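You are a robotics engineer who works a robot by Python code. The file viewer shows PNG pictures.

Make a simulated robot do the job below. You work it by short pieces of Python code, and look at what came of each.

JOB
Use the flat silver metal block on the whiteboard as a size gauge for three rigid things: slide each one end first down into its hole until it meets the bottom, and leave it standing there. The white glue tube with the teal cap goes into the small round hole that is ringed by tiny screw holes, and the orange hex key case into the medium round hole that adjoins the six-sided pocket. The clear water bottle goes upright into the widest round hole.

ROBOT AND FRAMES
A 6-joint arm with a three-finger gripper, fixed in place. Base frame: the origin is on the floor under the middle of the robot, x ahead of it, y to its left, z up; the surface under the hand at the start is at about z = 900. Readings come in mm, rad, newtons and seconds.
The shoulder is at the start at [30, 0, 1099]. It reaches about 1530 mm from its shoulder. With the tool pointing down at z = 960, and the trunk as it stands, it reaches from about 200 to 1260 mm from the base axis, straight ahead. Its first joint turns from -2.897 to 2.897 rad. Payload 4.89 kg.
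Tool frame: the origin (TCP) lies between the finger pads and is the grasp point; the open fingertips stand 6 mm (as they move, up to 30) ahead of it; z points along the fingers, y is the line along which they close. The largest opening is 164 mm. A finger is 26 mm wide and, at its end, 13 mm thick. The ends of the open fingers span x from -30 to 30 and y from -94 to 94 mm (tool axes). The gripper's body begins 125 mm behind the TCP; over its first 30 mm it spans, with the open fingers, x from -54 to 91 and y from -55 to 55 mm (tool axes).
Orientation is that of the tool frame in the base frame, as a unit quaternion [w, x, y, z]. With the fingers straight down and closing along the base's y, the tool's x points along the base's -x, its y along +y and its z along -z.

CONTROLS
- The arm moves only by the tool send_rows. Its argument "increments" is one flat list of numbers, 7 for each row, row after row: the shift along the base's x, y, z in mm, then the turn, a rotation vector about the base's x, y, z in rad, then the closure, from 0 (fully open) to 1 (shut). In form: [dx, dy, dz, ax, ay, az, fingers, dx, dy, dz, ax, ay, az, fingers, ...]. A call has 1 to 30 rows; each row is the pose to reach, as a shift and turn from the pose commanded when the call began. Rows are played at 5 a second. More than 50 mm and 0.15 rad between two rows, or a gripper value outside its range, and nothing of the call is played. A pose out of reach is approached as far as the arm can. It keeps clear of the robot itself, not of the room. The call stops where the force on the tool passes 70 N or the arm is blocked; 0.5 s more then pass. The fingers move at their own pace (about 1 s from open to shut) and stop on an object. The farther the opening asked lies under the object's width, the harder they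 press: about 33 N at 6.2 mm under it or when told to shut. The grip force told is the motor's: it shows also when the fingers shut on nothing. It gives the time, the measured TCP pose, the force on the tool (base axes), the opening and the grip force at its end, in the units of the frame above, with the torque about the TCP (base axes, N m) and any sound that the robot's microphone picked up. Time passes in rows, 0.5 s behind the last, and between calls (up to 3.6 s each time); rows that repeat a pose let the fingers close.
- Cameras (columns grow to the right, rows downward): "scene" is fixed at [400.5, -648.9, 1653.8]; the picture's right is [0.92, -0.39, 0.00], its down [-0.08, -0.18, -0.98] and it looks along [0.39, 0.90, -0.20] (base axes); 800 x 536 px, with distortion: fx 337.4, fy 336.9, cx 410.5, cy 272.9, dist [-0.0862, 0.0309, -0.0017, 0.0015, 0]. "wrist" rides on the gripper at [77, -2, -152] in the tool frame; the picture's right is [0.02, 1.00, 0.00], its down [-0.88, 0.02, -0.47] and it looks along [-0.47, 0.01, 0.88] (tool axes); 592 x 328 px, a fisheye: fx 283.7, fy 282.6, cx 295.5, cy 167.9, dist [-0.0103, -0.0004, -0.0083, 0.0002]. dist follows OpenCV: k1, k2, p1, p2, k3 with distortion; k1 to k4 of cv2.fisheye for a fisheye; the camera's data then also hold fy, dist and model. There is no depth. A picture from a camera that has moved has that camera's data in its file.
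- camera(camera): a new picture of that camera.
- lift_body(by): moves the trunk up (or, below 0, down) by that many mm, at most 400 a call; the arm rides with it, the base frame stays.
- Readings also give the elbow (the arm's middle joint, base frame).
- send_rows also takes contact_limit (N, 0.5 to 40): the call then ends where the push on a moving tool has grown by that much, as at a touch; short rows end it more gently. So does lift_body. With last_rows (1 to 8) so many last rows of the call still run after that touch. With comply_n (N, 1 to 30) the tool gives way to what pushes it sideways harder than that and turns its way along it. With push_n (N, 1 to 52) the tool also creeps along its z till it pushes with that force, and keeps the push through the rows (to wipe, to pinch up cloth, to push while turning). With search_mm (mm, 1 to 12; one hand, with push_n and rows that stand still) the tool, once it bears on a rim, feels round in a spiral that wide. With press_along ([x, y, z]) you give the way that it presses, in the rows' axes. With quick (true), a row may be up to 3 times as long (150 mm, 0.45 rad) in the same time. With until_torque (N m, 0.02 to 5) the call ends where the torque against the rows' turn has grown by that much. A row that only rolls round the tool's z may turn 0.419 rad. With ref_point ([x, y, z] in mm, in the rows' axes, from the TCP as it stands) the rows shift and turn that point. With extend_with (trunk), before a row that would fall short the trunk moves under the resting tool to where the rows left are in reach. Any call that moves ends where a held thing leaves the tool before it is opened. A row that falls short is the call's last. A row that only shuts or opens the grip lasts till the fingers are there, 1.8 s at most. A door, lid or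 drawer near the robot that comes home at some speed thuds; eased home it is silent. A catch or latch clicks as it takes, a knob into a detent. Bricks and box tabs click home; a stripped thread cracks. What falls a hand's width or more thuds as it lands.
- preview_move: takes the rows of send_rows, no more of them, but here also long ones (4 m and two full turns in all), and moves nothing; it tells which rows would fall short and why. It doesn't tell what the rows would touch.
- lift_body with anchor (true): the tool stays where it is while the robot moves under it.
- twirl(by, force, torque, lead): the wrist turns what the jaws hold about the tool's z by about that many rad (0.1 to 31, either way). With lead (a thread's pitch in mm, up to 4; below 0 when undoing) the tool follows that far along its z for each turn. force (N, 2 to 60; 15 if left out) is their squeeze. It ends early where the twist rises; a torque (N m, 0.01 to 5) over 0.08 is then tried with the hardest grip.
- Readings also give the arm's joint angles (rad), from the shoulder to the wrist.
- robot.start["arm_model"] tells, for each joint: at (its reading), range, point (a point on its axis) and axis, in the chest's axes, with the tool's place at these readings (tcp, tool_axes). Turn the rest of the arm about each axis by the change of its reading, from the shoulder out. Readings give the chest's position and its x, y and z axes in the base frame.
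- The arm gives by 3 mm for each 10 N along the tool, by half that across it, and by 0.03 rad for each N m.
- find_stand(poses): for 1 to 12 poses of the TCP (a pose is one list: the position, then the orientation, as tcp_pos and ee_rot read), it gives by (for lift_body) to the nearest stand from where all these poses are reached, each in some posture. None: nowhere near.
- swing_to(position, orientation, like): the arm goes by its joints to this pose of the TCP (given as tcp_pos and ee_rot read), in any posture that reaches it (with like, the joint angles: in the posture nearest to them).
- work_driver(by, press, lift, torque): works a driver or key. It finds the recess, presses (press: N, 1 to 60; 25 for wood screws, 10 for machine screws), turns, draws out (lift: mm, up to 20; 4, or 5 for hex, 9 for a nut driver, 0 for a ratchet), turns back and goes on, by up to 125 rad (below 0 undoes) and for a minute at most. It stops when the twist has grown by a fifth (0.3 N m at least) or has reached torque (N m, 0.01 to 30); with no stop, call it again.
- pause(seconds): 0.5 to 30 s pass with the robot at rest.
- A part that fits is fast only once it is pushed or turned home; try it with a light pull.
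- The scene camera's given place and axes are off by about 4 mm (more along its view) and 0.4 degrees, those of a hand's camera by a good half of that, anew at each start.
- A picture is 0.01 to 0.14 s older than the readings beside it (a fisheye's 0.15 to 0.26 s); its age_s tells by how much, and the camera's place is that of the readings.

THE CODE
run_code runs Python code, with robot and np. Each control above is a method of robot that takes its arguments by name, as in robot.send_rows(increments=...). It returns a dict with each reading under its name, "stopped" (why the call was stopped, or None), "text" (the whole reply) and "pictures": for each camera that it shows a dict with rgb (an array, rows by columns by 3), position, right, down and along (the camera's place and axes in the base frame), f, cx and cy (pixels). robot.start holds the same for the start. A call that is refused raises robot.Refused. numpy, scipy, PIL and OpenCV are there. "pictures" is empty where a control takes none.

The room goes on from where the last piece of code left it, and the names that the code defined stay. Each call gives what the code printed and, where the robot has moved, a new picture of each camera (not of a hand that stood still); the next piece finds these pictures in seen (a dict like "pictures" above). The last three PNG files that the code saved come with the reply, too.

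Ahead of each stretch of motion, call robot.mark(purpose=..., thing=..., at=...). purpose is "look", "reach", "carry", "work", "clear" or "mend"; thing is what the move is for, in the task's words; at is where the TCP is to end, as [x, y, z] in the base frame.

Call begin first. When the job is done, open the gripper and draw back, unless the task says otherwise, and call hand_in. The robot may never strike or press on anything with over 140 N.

Request:
begin()

```text
The code runs in /workdir/runs/start0.
time: 0.0
tcp_pos: [499.3, 357.9, 1241.3]
ee_rot: [0.001, 0.0, 1.0, 0.0]
wrist_force: [0.3, 0.0, -0.2]
ft_torque: [0.01, -0.03, -0.01]
finger_gap: 163.6
finger_force: 0.1
joint angles: [-0.653, -0.059, 0.0, 1.85, 0.0, 1.571, 0.653]
elbow: [0.7, -20.8, 1690.3]
trunk travel left (down, up): [-146.0, 244.0]
chest position: [0.0, 0.6, 1098.4]
chest axes: [[1.0, 0.0, 0.0], [0.0, 1.0, 0.0], [0.0, 0.0, 1.0]]
at 0 s; pictures: scene, wrist
```

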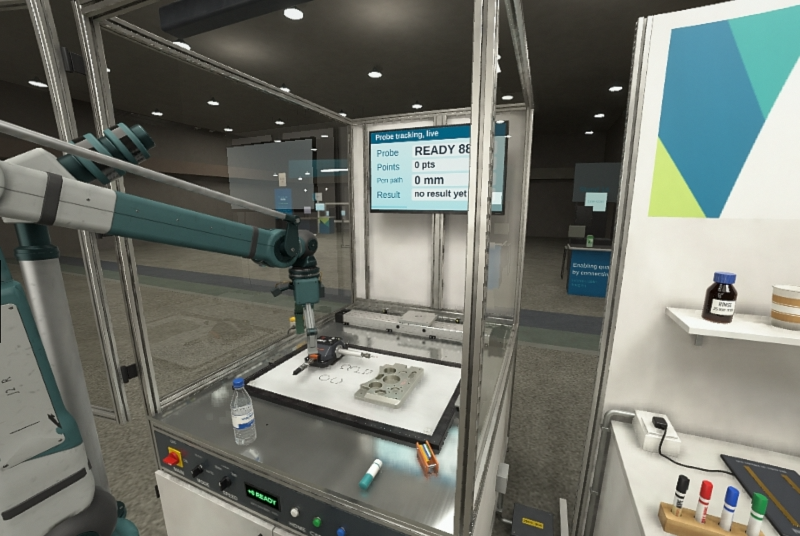

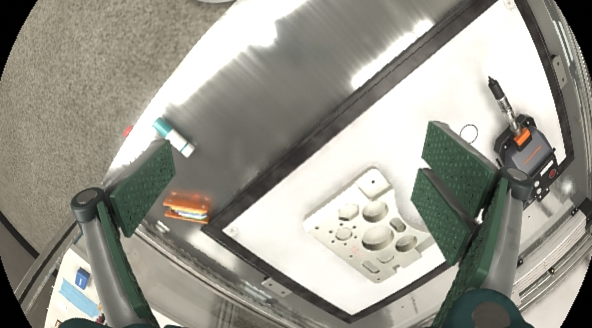

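```python
from PIL import Image
import cv2
s=robot.start
print(s.keys())
for k,v in s.items():
    if k!='pictures': print(k,v)
for n,p in s['pictures'].items():
    print(n,{k:v for k,v in p.items() if k!='rgb'})
def crop(p,box,z,name):
    im=Image.fromarray(p['rgb']).crop(box); im=im.resize((im.width*z,im.height*z),Image.BICUBIC); im.save(name)
P0=s['pictures']
crop(P0['scene'],(200,300,480,520),5,'a.png')
crop(P0['wrist'],(120,80,440,320),4,'b.png')
crop(P0['scene'],(0,0,800,536),2,'c.png')
```

```text
dict_keys(['stopped', 'text', 'time', 'tcp_pos', 'ee_rot', 'wrist_force', 'ft_torque', 'finger_gap', 'finger_force', 'joint angles', 'elbow', 'trunk travel left (down, up)', 'chest position', 'chest axes', 'pictures', 'arm_model'])
stopped None
text time: 0.0
tcp_pos: [499.3, 357.9, 1241.3]
ee_rot: [0.001, 0.0, 1.0, 0.0]
wrist_force: [0.3, 0.0, -0.2]
ft_torque: [0.01, -0.03, -0.01]
finger_gap: 163.6
finger_force: 0.1
joint angles: [-0.653, -0.059, 0.0, 1.85, 0.0, 1.571, 0.653]
elbow: [0.7, -20.8, 1690.3]
trunk travel left (down, up): [-146.0, 244.0]
chest position: [0.0, 0.6, 1098.4]
chest axes: [[1.0, 0.0, 0.0], [0.0, 1.0, 0.0], [0.0, 0.0, 1.0]]
time 0.0
tcp_pos [499.3, 357.9, 1241.3]
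ee_rot [0.001, 0.0, 1.0, 0.0]
wrist_force [0.3, 0.0, -0.2]
ft_torque [0.01, -0.03, -0.01]
finger_gap 163.6
finger_force 0.1
joint angles [-0.653, -0.059, 0.0, 1.85, 0.0, 1.571, 0.653]
elbow [0.7, -20.8, 1690.3]
trunk travel left (down, up) [-146.0, 244.0]
chest position [0.0, 0.6, 1098.4]
chest axes [[1.0, 0.0, 0.0], [0.0, 1.0, 0.0], [0.0, 0.0, 1.0]]
arm_model {'at': [-0.6531, -0.05986, 0.0, 1.85005, 0.0, 1.5708, 0.6531], 'range': [[-2.86234, 2.86234], [-0.90757, 1.46608], [0.0, 0.0], [0.48869, 2.9147], [-2.86234, 2.86234], [-2.00713, 2.00713], [-3.00197, 3.00197]], 'point': [[30.0, 0.0, -178.0], [30.0, 0.0, 0.0], [21.6, -6.5, 177.5], [1.8, -21.5, 591.7], [419.6, 298.0, 440.9], [499.0, 358.8, 440.9], [499.0, 358.8, 375.9]], 'axis': [[0.0, 0.0, -1.0], [0.0, 0.0, 0.0], [0.0, 0.0, 0.0], [0.0, 0.0, 0.0], [0.7943, 0.6076, 0.0], [-0.6076, 0.7943, 0.0], [0.0001, 0.0, -1.0]], 'slides': [False, False, False, False, False, False, False], 'tcp': [499.1, 358.8, 143.9], 'tool_axes': [[-1.0, 0.0, -0.0001], [0.0, 1.0, 0.0], [0.0001, 0.0, -1.0]]}
scene {'position': array([ 400.5, -648.9, 1653.8]), 'right': array([ 0.9195, -0.3931,  0.    ]), 'down': array([-0.0783, -0.1832, -0.9799]), 'along': array([ 0.3853,  0.901 , -0.1993]), 'f': 337.4, 'cx': 410.5, 'cy': 272.9, 'fy': 336.9, 'dist': array([-0.0862,  0.0309, -0.0017,  0.0015,  0.    ]), 'model': 'radial', 'age_s': 0.111}
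wrist {'position': array([ 421.4,  358.2, 1394.4]), 'right': array([-0.0212,  0.9998, -0.001 ]), 'down': array([0.8804, 0.0192, 0.474 ]), 'along': array([ 0.4739,  0.0092, -0.8806]), 'f': 283.7, 'cx': 295.5, 'cy': 167.9, 'fy': 282.6, 'dist': array([-0.0103, -0.0004, -0.0083,  0.0002]), 'model': 'fisheye', 'age_s': 0.24}
at 0 s; pictures: a.png, b.png, c.png
```

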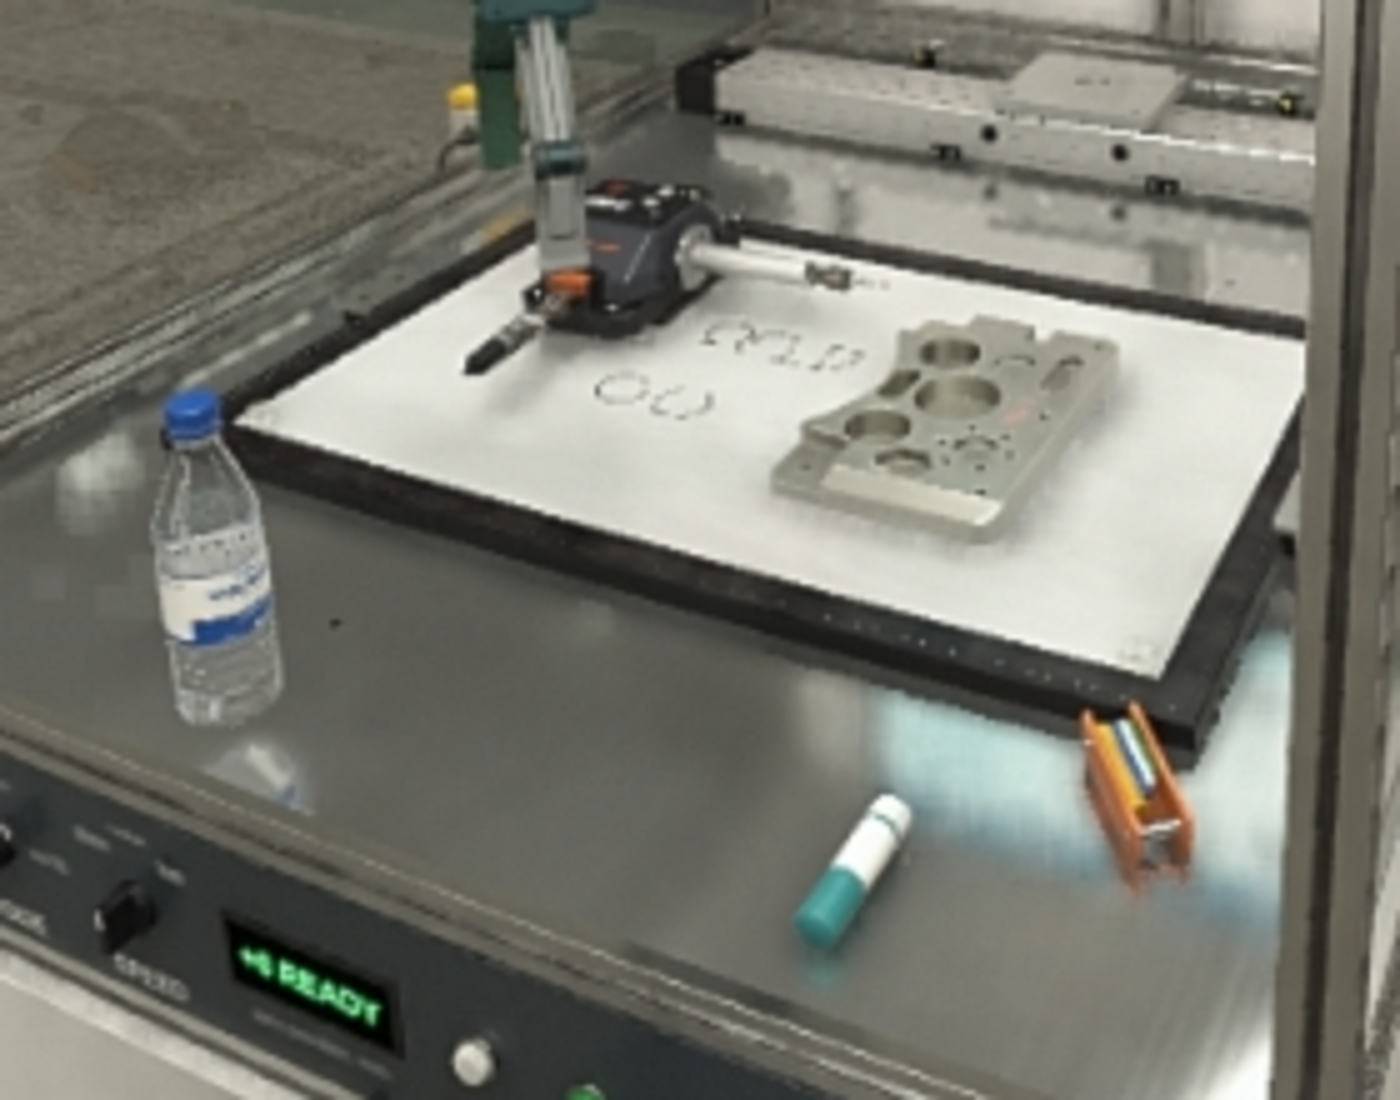

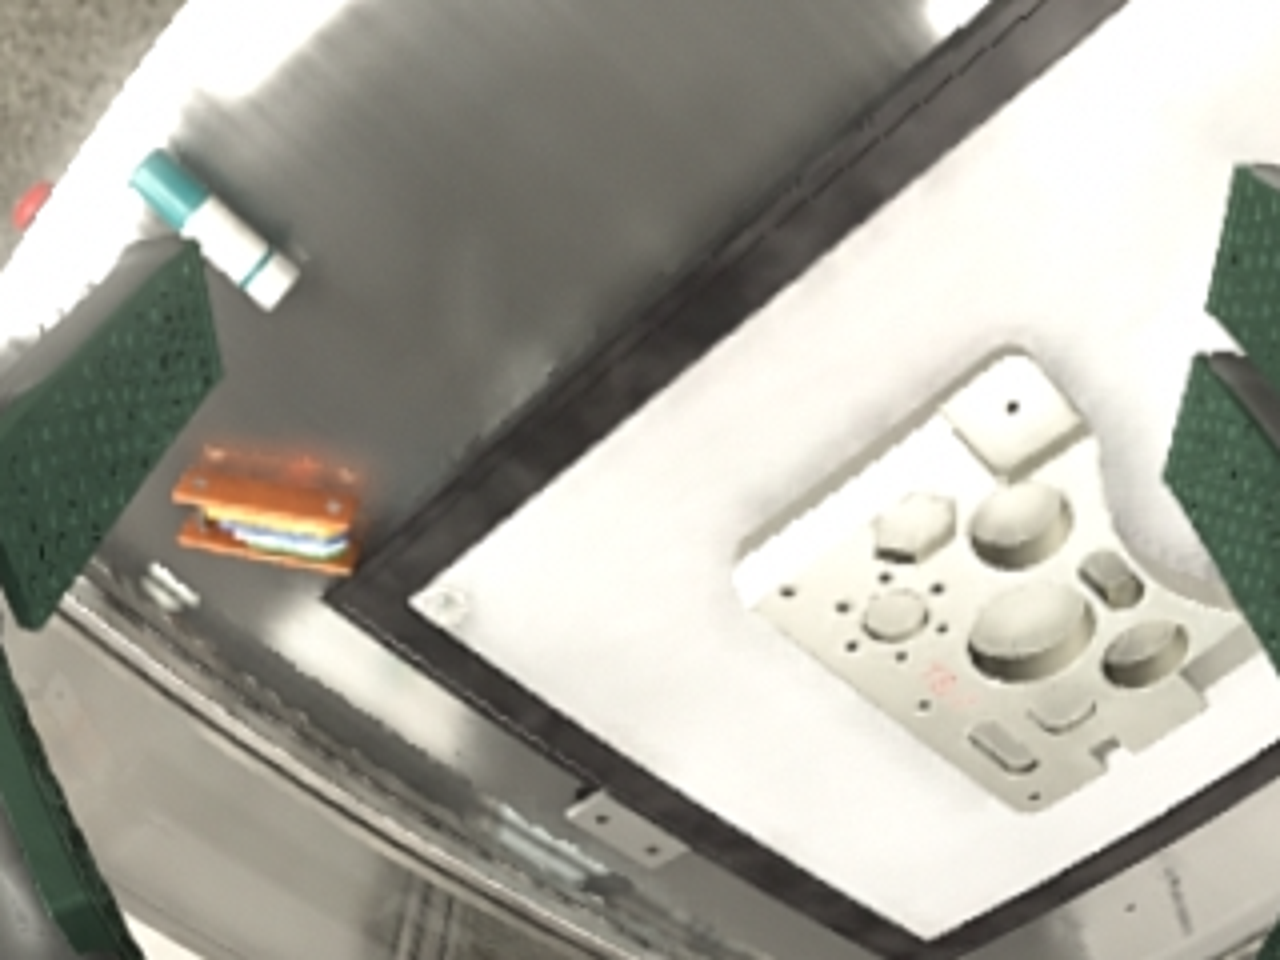

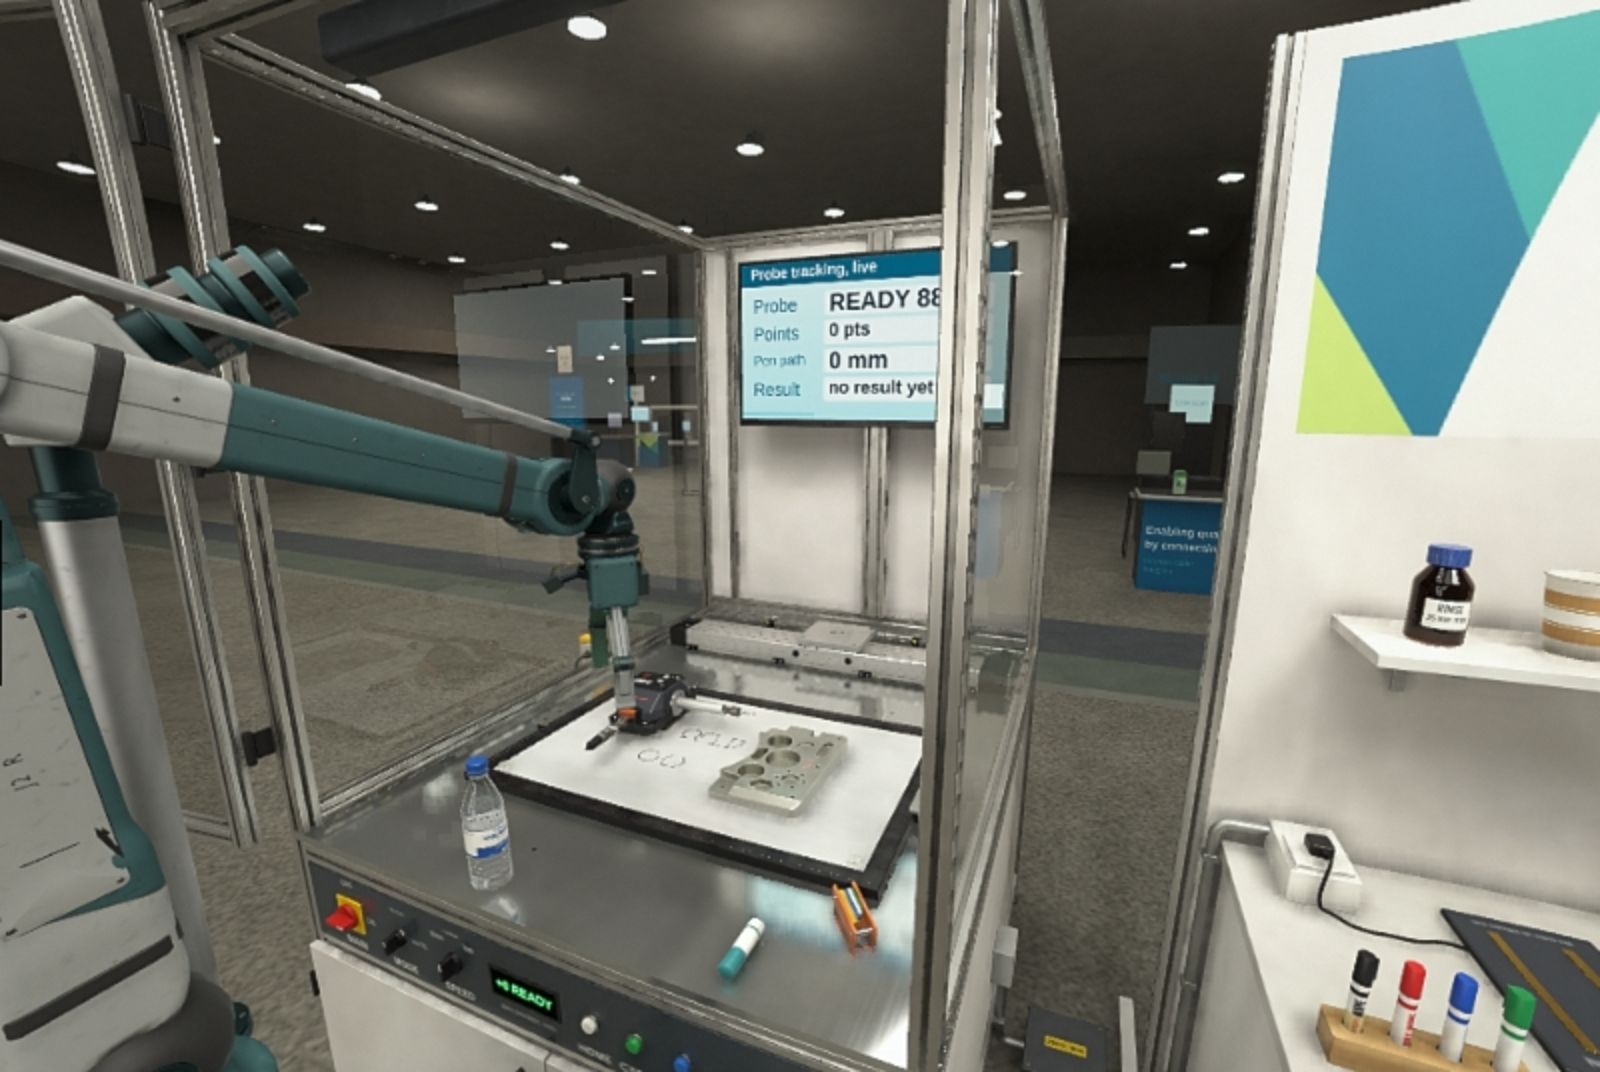

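```python
from scipy.spatial.transform import Rotation as Rot
from scipy.optimize import least_squares
np.set_printoptions(precision=2,suppress=True,linewidth=150)
def K(p): return np.array([[p['f'],0,p['cx']],[0,p['fy'],p['cy']],[0,0,1.]])
def RC(p):
    M=np.array([p['right'],p['down'],p['along']],float)
    u,_,vt=np.linalg.svd(M); return u@vt
def ray(p,uv):
    uv=np.array(uv,float).reshape(-1,1,2)
    if p['model']=='fisheye': n=cv2.fisheye.undistortPoints(uv,K(p),np.array(p['dist'],float))
    else: n=cv2.undistortPoints(uv,K(p),np.array(p['dist'],float))
    n=n.reshape(-1,2); d=np.c_[n,np.ones(len(n))]@RC(p)
    d/=np.linalg.norm(d,axis=1)[:,None]
    return d.squeeze()
def proj(p,X):
    X=np.array(X,float).reshape(-1,3); c=(X-p['position'])@RC(p).T
    if p['model']=='fisheye':
        r=np.hypot(c[:,0],c[:,1]); th=np.arctan2(r,c[:,2]); k=p['dist']
        td=th*(1+k[0]*th**2+k[1]*th**4+k[2]*th**6+k[3]*th**8)
        r=np.maximum(r,1e-9)
        return np.c_[p['f']*td*c[:,0]/r+p['cx'],p['fy']*td*c[:,1]/r+p['cy']].squeeze()
    x=c[:,0]/c[:,2];y=c[:,1]/c[:,2];k1,k2,p1,p2,k3=p['dist'];r2=x*x+y*y
    g=1+k1*r2+k2*r2**2+k3*r2**3
    return np.c_[p['f']*(x*g+2*p1*x*y+p2*(r2+2*x*x))+p['cx'],p['fy']*(y*g+p1*(r2+2*y*y)+2*p2*x*y)+p['cy']].squeeze()
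def onz(p,uv,z):
    d=ray(p,uv).reshape(-1,3);o=np.array(p['position']);return (o+d*((z-o[2])/d[:,2])[:,None]).squeeze()
def tri(obs):
    A=np.zeros((3,3));b=np.zeros(3)
    L=[]
    for p,uv in obs:
        d=ray(p,uv);o=np.array(p['position']);M=np.eye(3)-np.outer(d,d);A+=M;b+=M@o;L.append((M,o))
    X=np.linalg.solve(A,b);return X,np.array([np.linalg.norm(M@(X-o)) for M,o in L])
S=P0['scene'];W=P0['wrist']
sa=lambda x,y:(200+(x+.5)/5-.5,300+(y+.5)/5-.5)
wb=lambda x,y:(120+(x+.5)/4-.5,80+(y+.5)/4-.5)
for n,a,b in [('big',(957,396),(1030,631)),('med',(878,426),(1021,524)),('small',(975,447),(895,613)),('med2',(948,351),(1144,652)),('hex',(903,461),(914,527)),('wbcorner',(1160,678),(410,598)),('capend',(818,928),(147,168)),('whiteend',(890,808),(285,292)),('case top',(1137,703),(350,572)),('case t2',(1085,712),(350,530)),('case t3',(1190,835),(178,541)),('t4',(1136,845),(172,497))]:
    print(n,*tri([(S,sa(*a)),(W,wb(*b))]))
def ortho(p,z,c,half,res=0.5,ang=0):
    n=int(2*half/res); g=(np.arange(n)-n/2+.5)*res
    U,V=np.meshgrid(g,g)
    X=np.c_[c[0]+U.ravel(),c[1]-V.ravel(),np.full(n*n,z)]
    uv=proj(p,X).reshape(n,n,2).astype(np.float32)
    return cv2.remap(p['rgb'],uv[...,0],uv[...,1],cv2.INTER_CUBIC)
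Image.fromarray(ortho(W,900,(550,350),550,1)).save('a.png')
Image.fromarray(ortho(S,880,(550,350),750,1.25)).save('b.png')
```

```text
big [823.24 541.63 953.33] [1.93 1.93]
med [749.96 522.67 952.53] [2.62 2.62]
small [810.58 465.72 950.63] [1.93 1.93]
med2 [840.88 613.16 955.99] [1.82 1.82]
hex [752.89 468.29 950.68] [2.52 2.52]
wbcorner [838.82 200.51 917.34] [0.69 0.69]
capend [580.28  91.72 913.15] [3.53 3.53]
whiteend [643.77 159.06 917.41] [4.4 4.4]
case top [809.6  172.36 929.28] [2.45 2.45]
case t2 [777.34 177.69 930.29] [4.12 4.12]
case t3 [795.44  67.11 923.71] [6.34 6.34]
t4 [763.59  71.71 924.4 ] [6.56 6.56]
at 0 s; pictures: a.png, b.png
```

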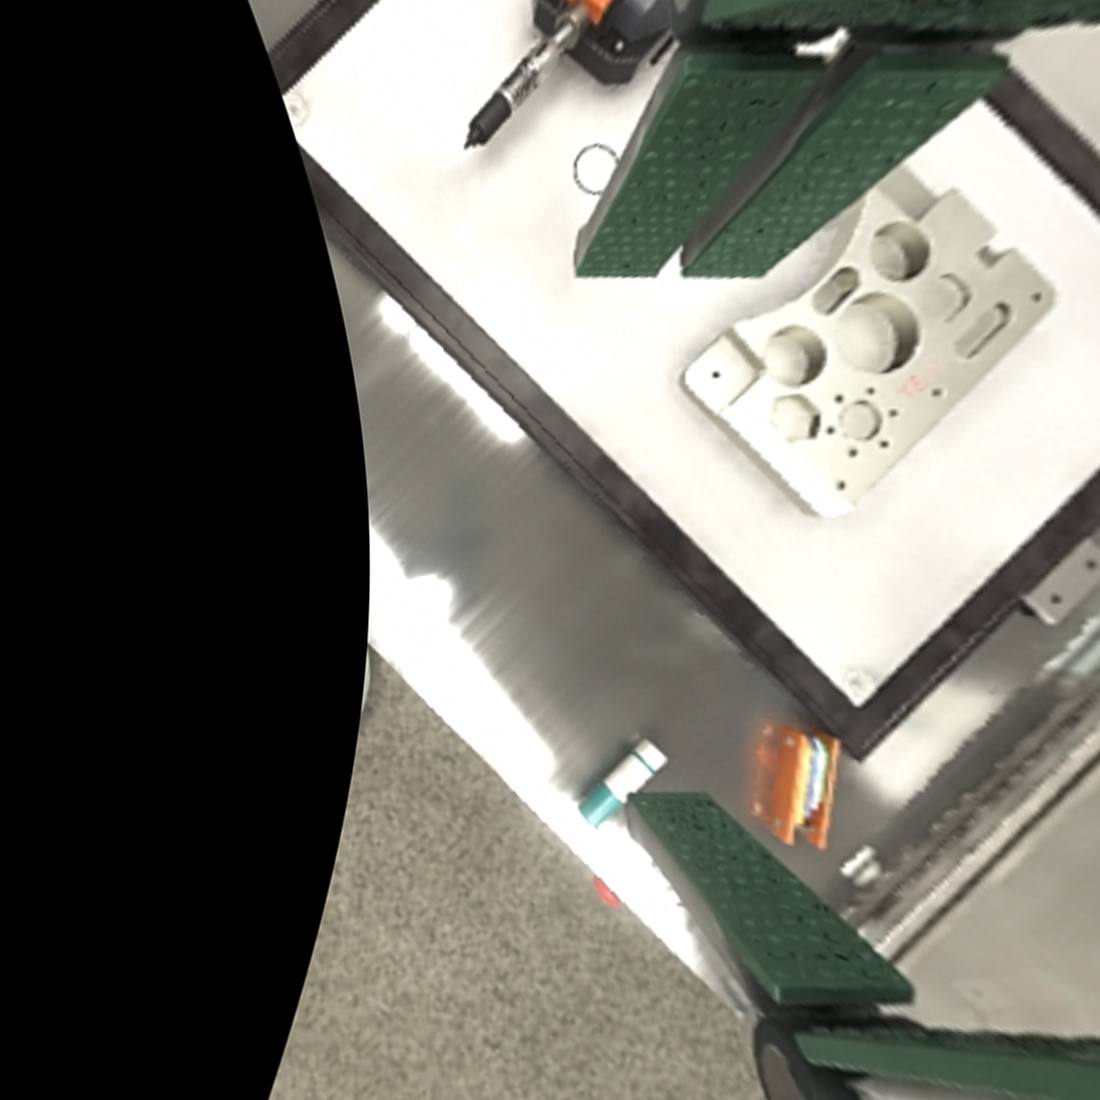

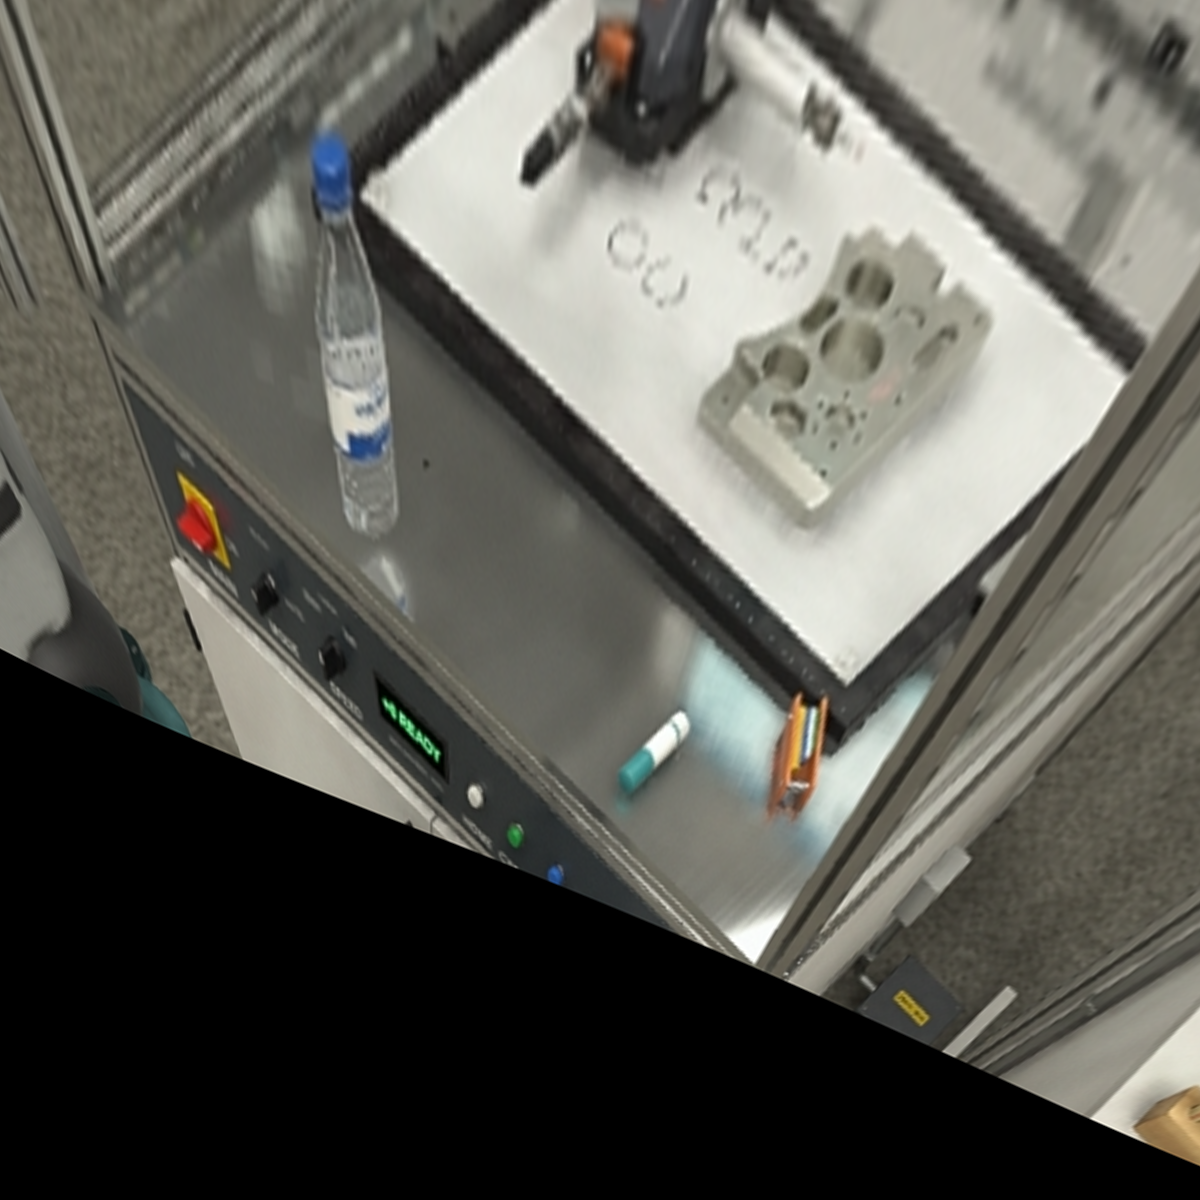

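```python
sc=lambda x,y:((x+.5)/2-.5,(y+.5)/2-.5)
print('bottle base',onz(S,sa(230,695),900), onz(S,sa(177,703),900),onz(S,sa(284,688),900))
for z in (1080,1090,1100,1110): print(z,onz(S,sa(191,398),z))
print('left post',onz(S,sc(315,828),900))
print('right post edge',onz(S,sc(908,1060),900),onz(S,sc(908,1060),950))
print('wall base',onz(W,[wb(80,560),wb(300,760),wb(640,950)],900))
print('pen tip',tri([(S,sa(466,372)),(W,(489,76))]))
ims=[robot.camera(camera='wrist')['pictures']['wrist'] for i in range(4)]
print([ (i['position'],i['along']) for i in ims])
Wm=dict(W);Wm['rgb']=np.mean([i['rgb'] for i in ims],0).astype(np.uint8)
Image.fromarray(ortho(Wm,952,(820,540),170,0.3)).save('a.png')
crop(Wm,(140,105,230,235),9,'b.png')
crop(S,(215,365,275,455),12,'c.png')
```

```text
bottle base [267.65 432.57 900.  ] [234.89 436.2  900.  ] [301.44 427.55 900.  ]
1080 [ 260.41  510.73 1080.  ]
1090 [ 262.85  490.52 1090.  ]
1100 [ 265.29  470.31 1100.  ]
1110 [ 267.73  450.1  1110.  ]
left post [-51.76 697.59 900.  ]
right post edge [ 741.77 -110.69  900.  ] [ 719.13 -146.39  950.  ]
wall base [[ 845.23  -27.79  900.  ]
 [1014.06   91.38  900.  ]
 [1234.64  324.    900.  ]]
pen tip (array([452.49, 695.53, 972.46]), array([5.93, 5.93]))
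[(array([ 421.4,  358.2, 1394.4]), array([ 0.47,  0.01, -0.88])), (array([ 421.4,  358.2, 1394.4]), array([ 0.47,  0.01, -0.88])), (array([ 421.4,  358.2, 1394.4]), array([ 0.47,  0.01, -0.88])), (array([ 421.4,  358.2, 1394.4]), array([ 0.47,  0.01, -0.88]))]
at 0 s; pictures: a.png, b.png, c.png
```

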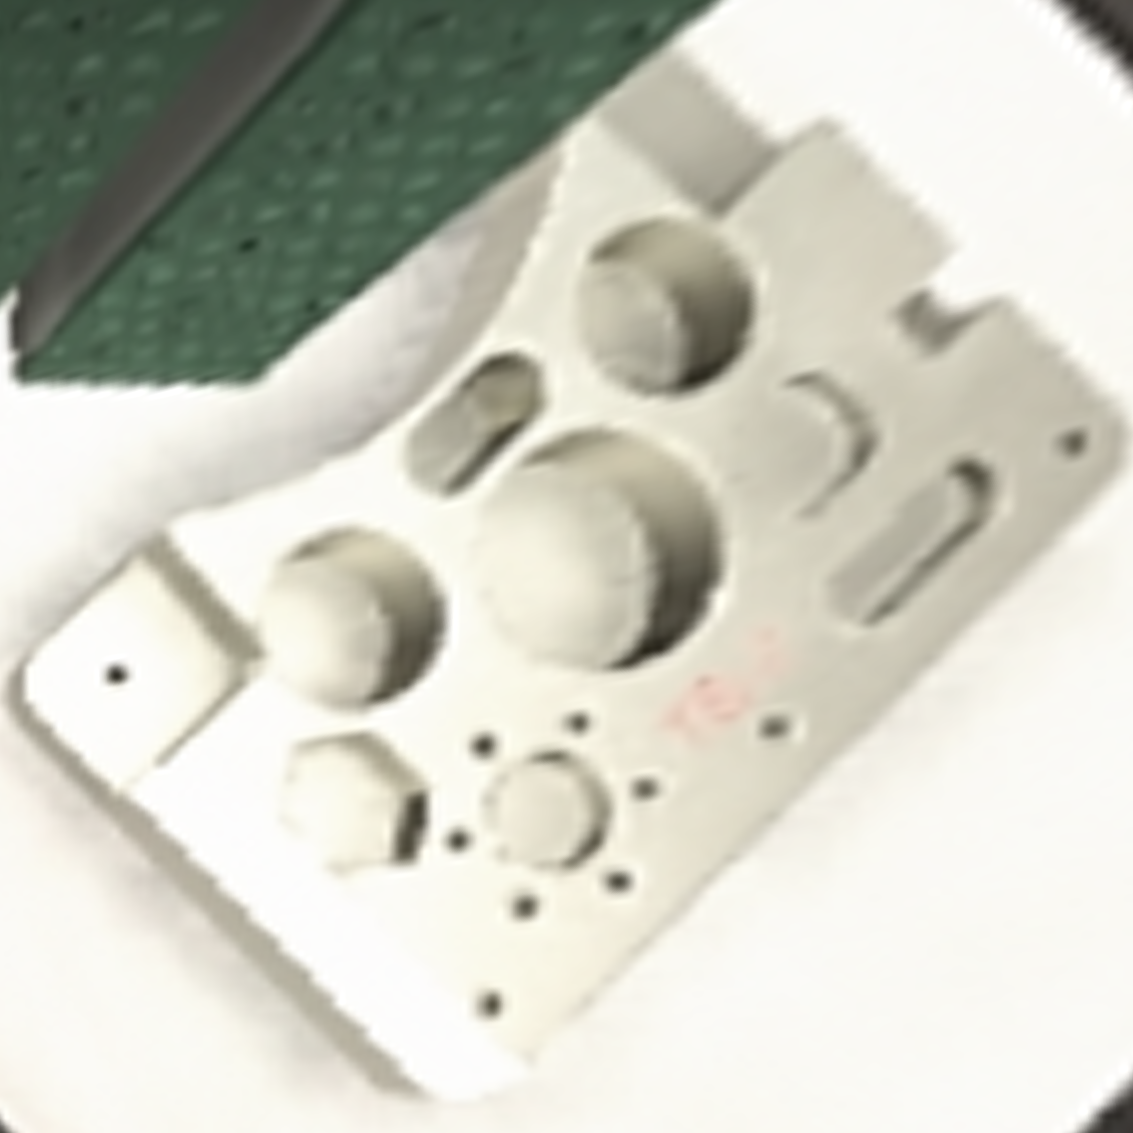

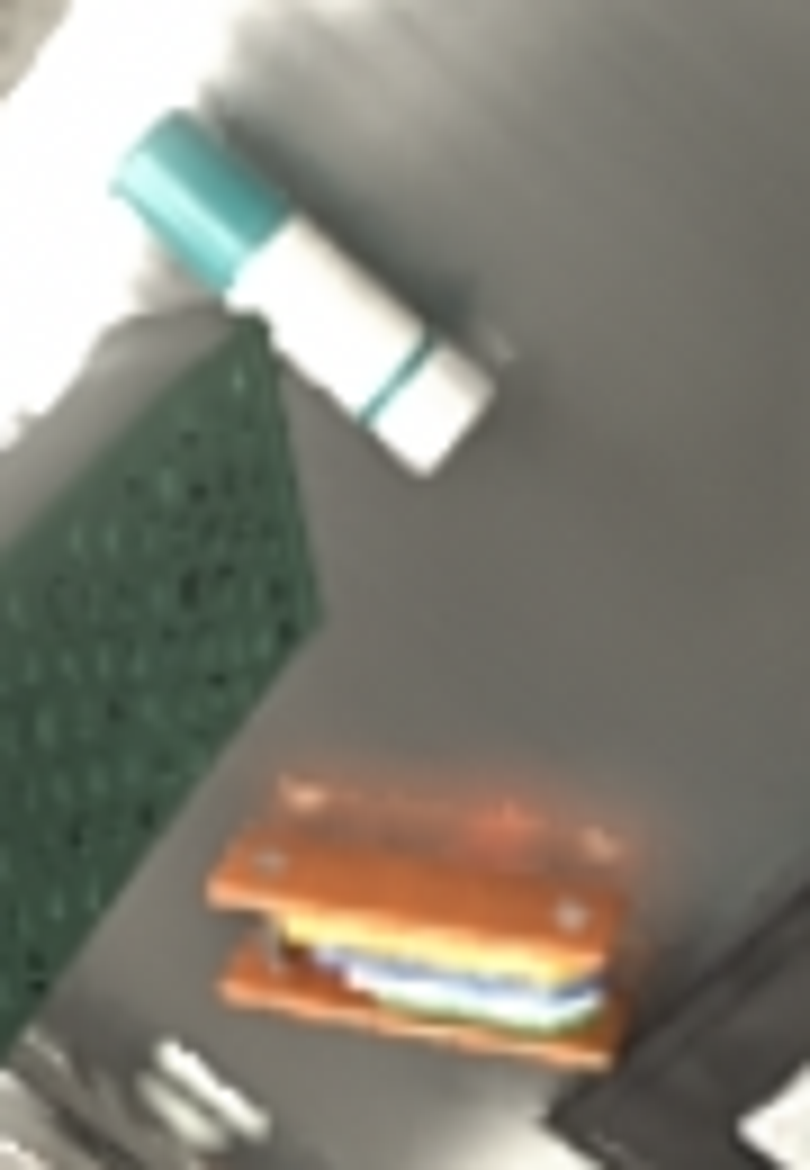

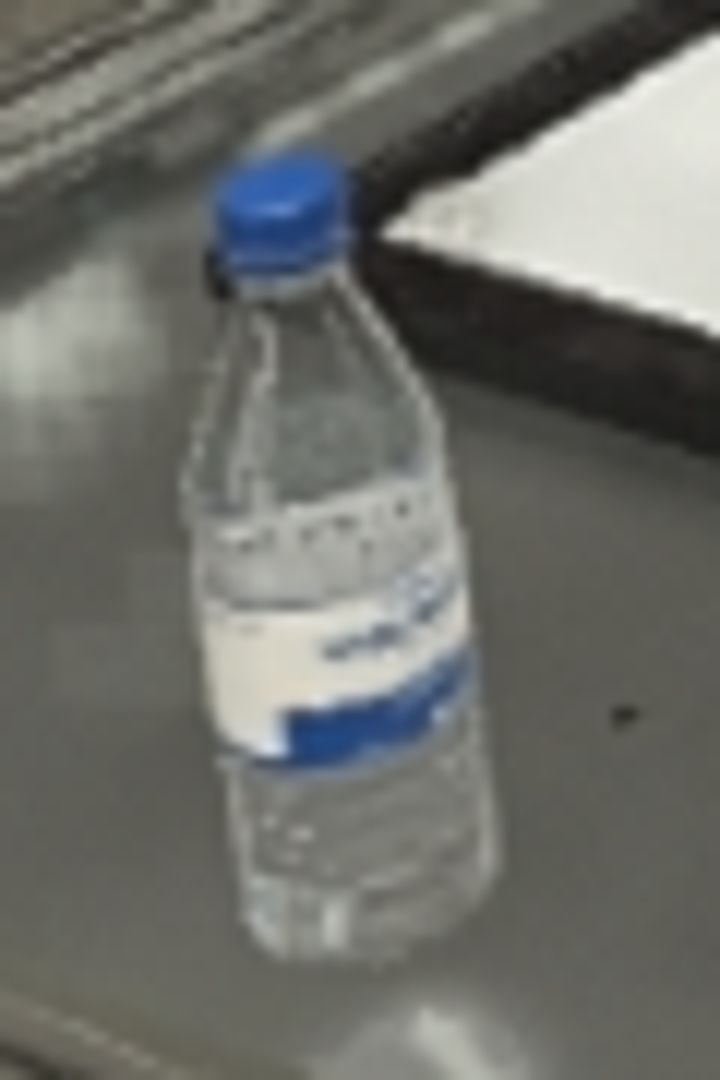

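```python
def q2R(q): return Rot.from_quat([q[1],q[2],q[3],q[0]])
def R2q(R): q=R.as_quat(); return [q[3],q[0],q[1],q[2]]
def ori(head,tilt):
    # camera side (tool x) heads to 'head'; tool z tilted from straight down toward the same heading by 'tilt'
    h=np.radians(head);t=np.radians(tilt);u=np.array([np.cos(h),np.sin(h),0]);up=np.array([0,0,1.])
    z=-np.cos(t)*up+np.sin(t)*u;x=np.cos(t)*u+np.sin(t)*up
    return Rot.from_matrix(np.c_[x,np.cross(z,x),z])
st={'r':robot.start,'g':0.0,'p':np.array(robot.start['tcp_pos']),'R':q2R(robot.start['ee_rot'])}
def upd(r):
    st['r']=r;st['p']=np.array(r['tcp_pos']);st['R']=q2R(r['ee_rot'])
def plan(p1,R1=None,g=None,via=(),v=40,w=0.12,rspan=(0,1),gspan=(0,1),p0=None,R0=None,nmin=2):
    p0=st['p'] if p0 is None else np.array(p0,float);R0=st['R'] if R0 is None else R0
    R1=R0 if R1 is None else R1; g0=st['g']; g=g0 if g is None else g
    from math import comb
    C=np.array([p0,*via,p1],float);n=len(C)-1;u=np.linspace(0,1,801)
    P=sum(comb(n,i)*(u**i*(1-u)**(n-i))[:,None]*C[i] for i in range(n+1))
    ss=lambda a,sp:(lambda x:x if sp==(0,1) else x*x*(3-2*x))(np.clip((a-sp[0])/(sp[1]-sp[0]),0,1))
    if callable(R1): Rf=R1
    else:
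        rv=(R1*R0.inv()).as_rotvec(); Rf=lambda a:Rot.from_rotvec(rv*a)*R0
    Rs=Rot.concatenate([Rf(a) for a in ss(u,rspan)])
    dc=np.maximum(np.linalg.norm(np.diff(P,axis=0),axis=1)/v,(Rs[1:]*Rs[:-1].inv()).magnitude()/w)+1e-9
    c=np.r_[0,np.cumsum(dc)];T=c[-1]
    N=max(nmin,int(np.ceil(T+min(2,T))))
    k=np.arange(N)+.5;sp=np.minimum(1,np.minimum(k,N-k)/2);cs=np.cumsum(sp)/sp.sum()*T
    us=np.interp(cs,c,u);rows=[]
    for a in us:
        p=np.array([np.interp(a,u,P[:,i]) for i in range(3)])
        rows.append([*(p-p0),*(Rf(float(ss(a,rspan)))*R0.inv()).as_rotvec(),g0+(g-g0)*float(ss(a,gspan))])
    return np.array(rows)
def send(rows,**kw):
    r=robot.send_rows(increments=[float(x) for x in np.ravel(rows)],**kw);upd(r);st['g']=float(np.ravel(rows)[-1]);print(r['text']);return r
def prev(rows):
    r=robot.preview_move(increments=[float(x) for x in np.ravel(rows)]);print(len(rows),r['text']);return r
wc=lambda x,y:(140+(x+.5)/9-.5,105+(y+.5)/9-.5)
e=onz(W,[wc(145,150),wc(461,430),wc(495,385),wc(425,476)],912.5);print(e,np.linalg.norm(e[1]-e[0]),np.linalg.norm(e[3]-e[2]),np.degrees(np.arctan2(*(e[1]-e[0])[1::-1])))
rows=plan([606,113,1010],ori(225,5),0.6);prev(rows)
print(robot.find_stand(poses=[[802,450,1010,*R2q(ori(65,85))],[742,507,1000,*R2q(ori(65,82))],[790,135,935,*R2q(ori(82,8))],[268,440,1120,*R2q(ori(200,0))],[823,542,1150,*R2q(ori(200,0))]])['text'])
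```

```text
[[583.33  89.54 912.5 ]
 [650.33 156.57 912.5 ]
 [639.47 166.2  912.5 ]
 [661.71 146.09 912.5 ]] 94.77459594085363 29.97997537328862 45.01407285181675
11 every row is in reach
by: 0.0
at 0 s; pictures: scene, wrist
```

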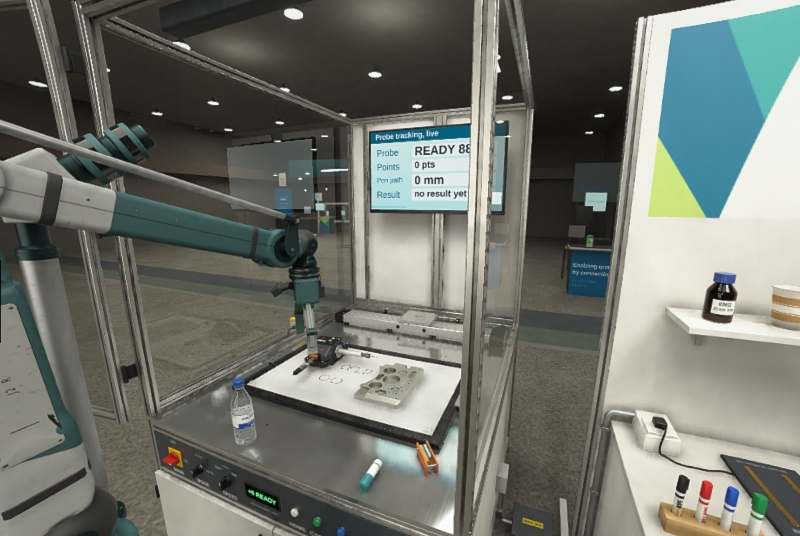

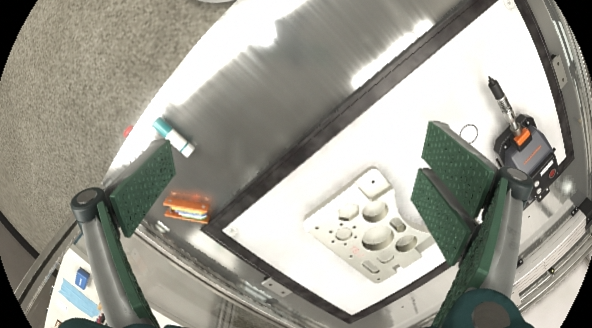

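```python
robot.mark(purpose="reach",thing="white glue tube with the teal cap",at=[609,115,935])
r=send(plan([612,118,1000],ori(225,5),0.6,via=[[600,140,1130]]))
```

```text
time: 2.8
tcp_pos: [614.1, 118.1, 1000.9]
ee_rot: [-0.042, -0.382, 0.923, -0.015]
wrist_force: [0.1, 0.1, 0.4]
ft_torque: [-0.07, 0.05, -0.01]
finger_gap: 65.3
finger_force: 0.0
joint angles: [-0.223, 0.211, 0.0, 2.339, -0.045, 1.649, -0.564]
elbow: [151.2, 26.2, 1674.7]
joints allow a turn about the tool's z of: [3.491, -2.443]
trunk travel left (down, up): [-146.0, 244.0]
chest position: [0.2, 0.8, 1098.4]
chest axes: [[1.0, 0.0, -0.0002], [0.0, 1.0, -0.0002], [0.0002, 0.0002, 1.0]]
at 3 s; pictures: scene, wrist
```

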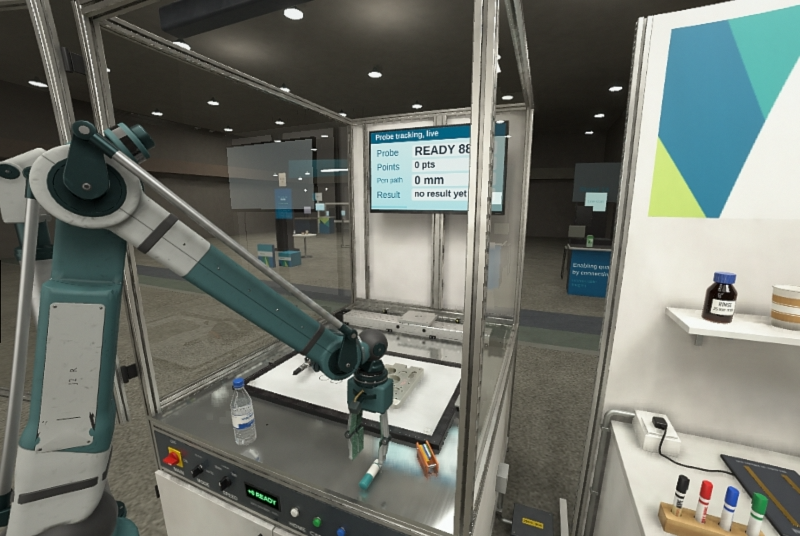

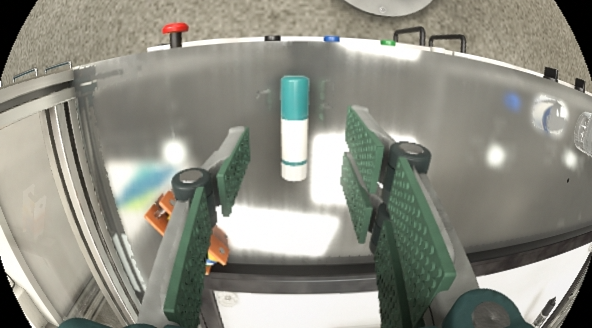

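```python
def snap(cam='wrist',n=4):
    ims=[robot.camera(camera=cam)['pictures'][cam] for i in range(n)]
    p=dict(ims[-1]);p['rgb']=np.mean([i['rgb'] for i in ims],0).round().astype(np.uint8);p['tcp']=st['p'].copy();p['R']=st['R'];return p
W1=snap();S1=snap('scene')
from PIL import ImageDraw
def gcrop(p,box,z,name,step=10,pts=None,lines=None):
    im=Image.fromarray(p['rgb']).crop(box); im=im.resize((im.width*z,im.height*z),Image.BICUBIC);d=ImageDraw.Draw(im)
    f=lambda u,v:((u-box[0]+.5)*z-.5,(v-box[1]+.5)*z-.5)
    if pts is not None:
        for u,v in np.reshape(pts,(-1,2)):
            x,y=f(u,v);d.ellipse([x-2,y-2,x+2,y+2],fill=(255,0,0))
    if lines is not None:
        for L in lines: d.line([f(*q) for q in L],fill=(255,0,255),width=1)
    im.save(name)
    return lambda x,y:(box[0]+(x+.5)/z-.5,box[1]+(y+.5)/z-.5)
c1=gcrop(W1,(200,60,400,240),6,'a.png')
c2=gcrop(W1,(130,170,290,328),7,'b.png')
c3=gcrop(Wm,(190,205,260,260),14,'c.png')
print(W1['position'],W1['along'],st['R'].inv().apply(W1['position']-st['p']))
```

```text
[ 570.4   73.7 1161.5] [ 0.27  0.29 -0.92] [  76.34    0.16 -154.42]
at 3 s; pictures: a.png, b.png, c.png
```

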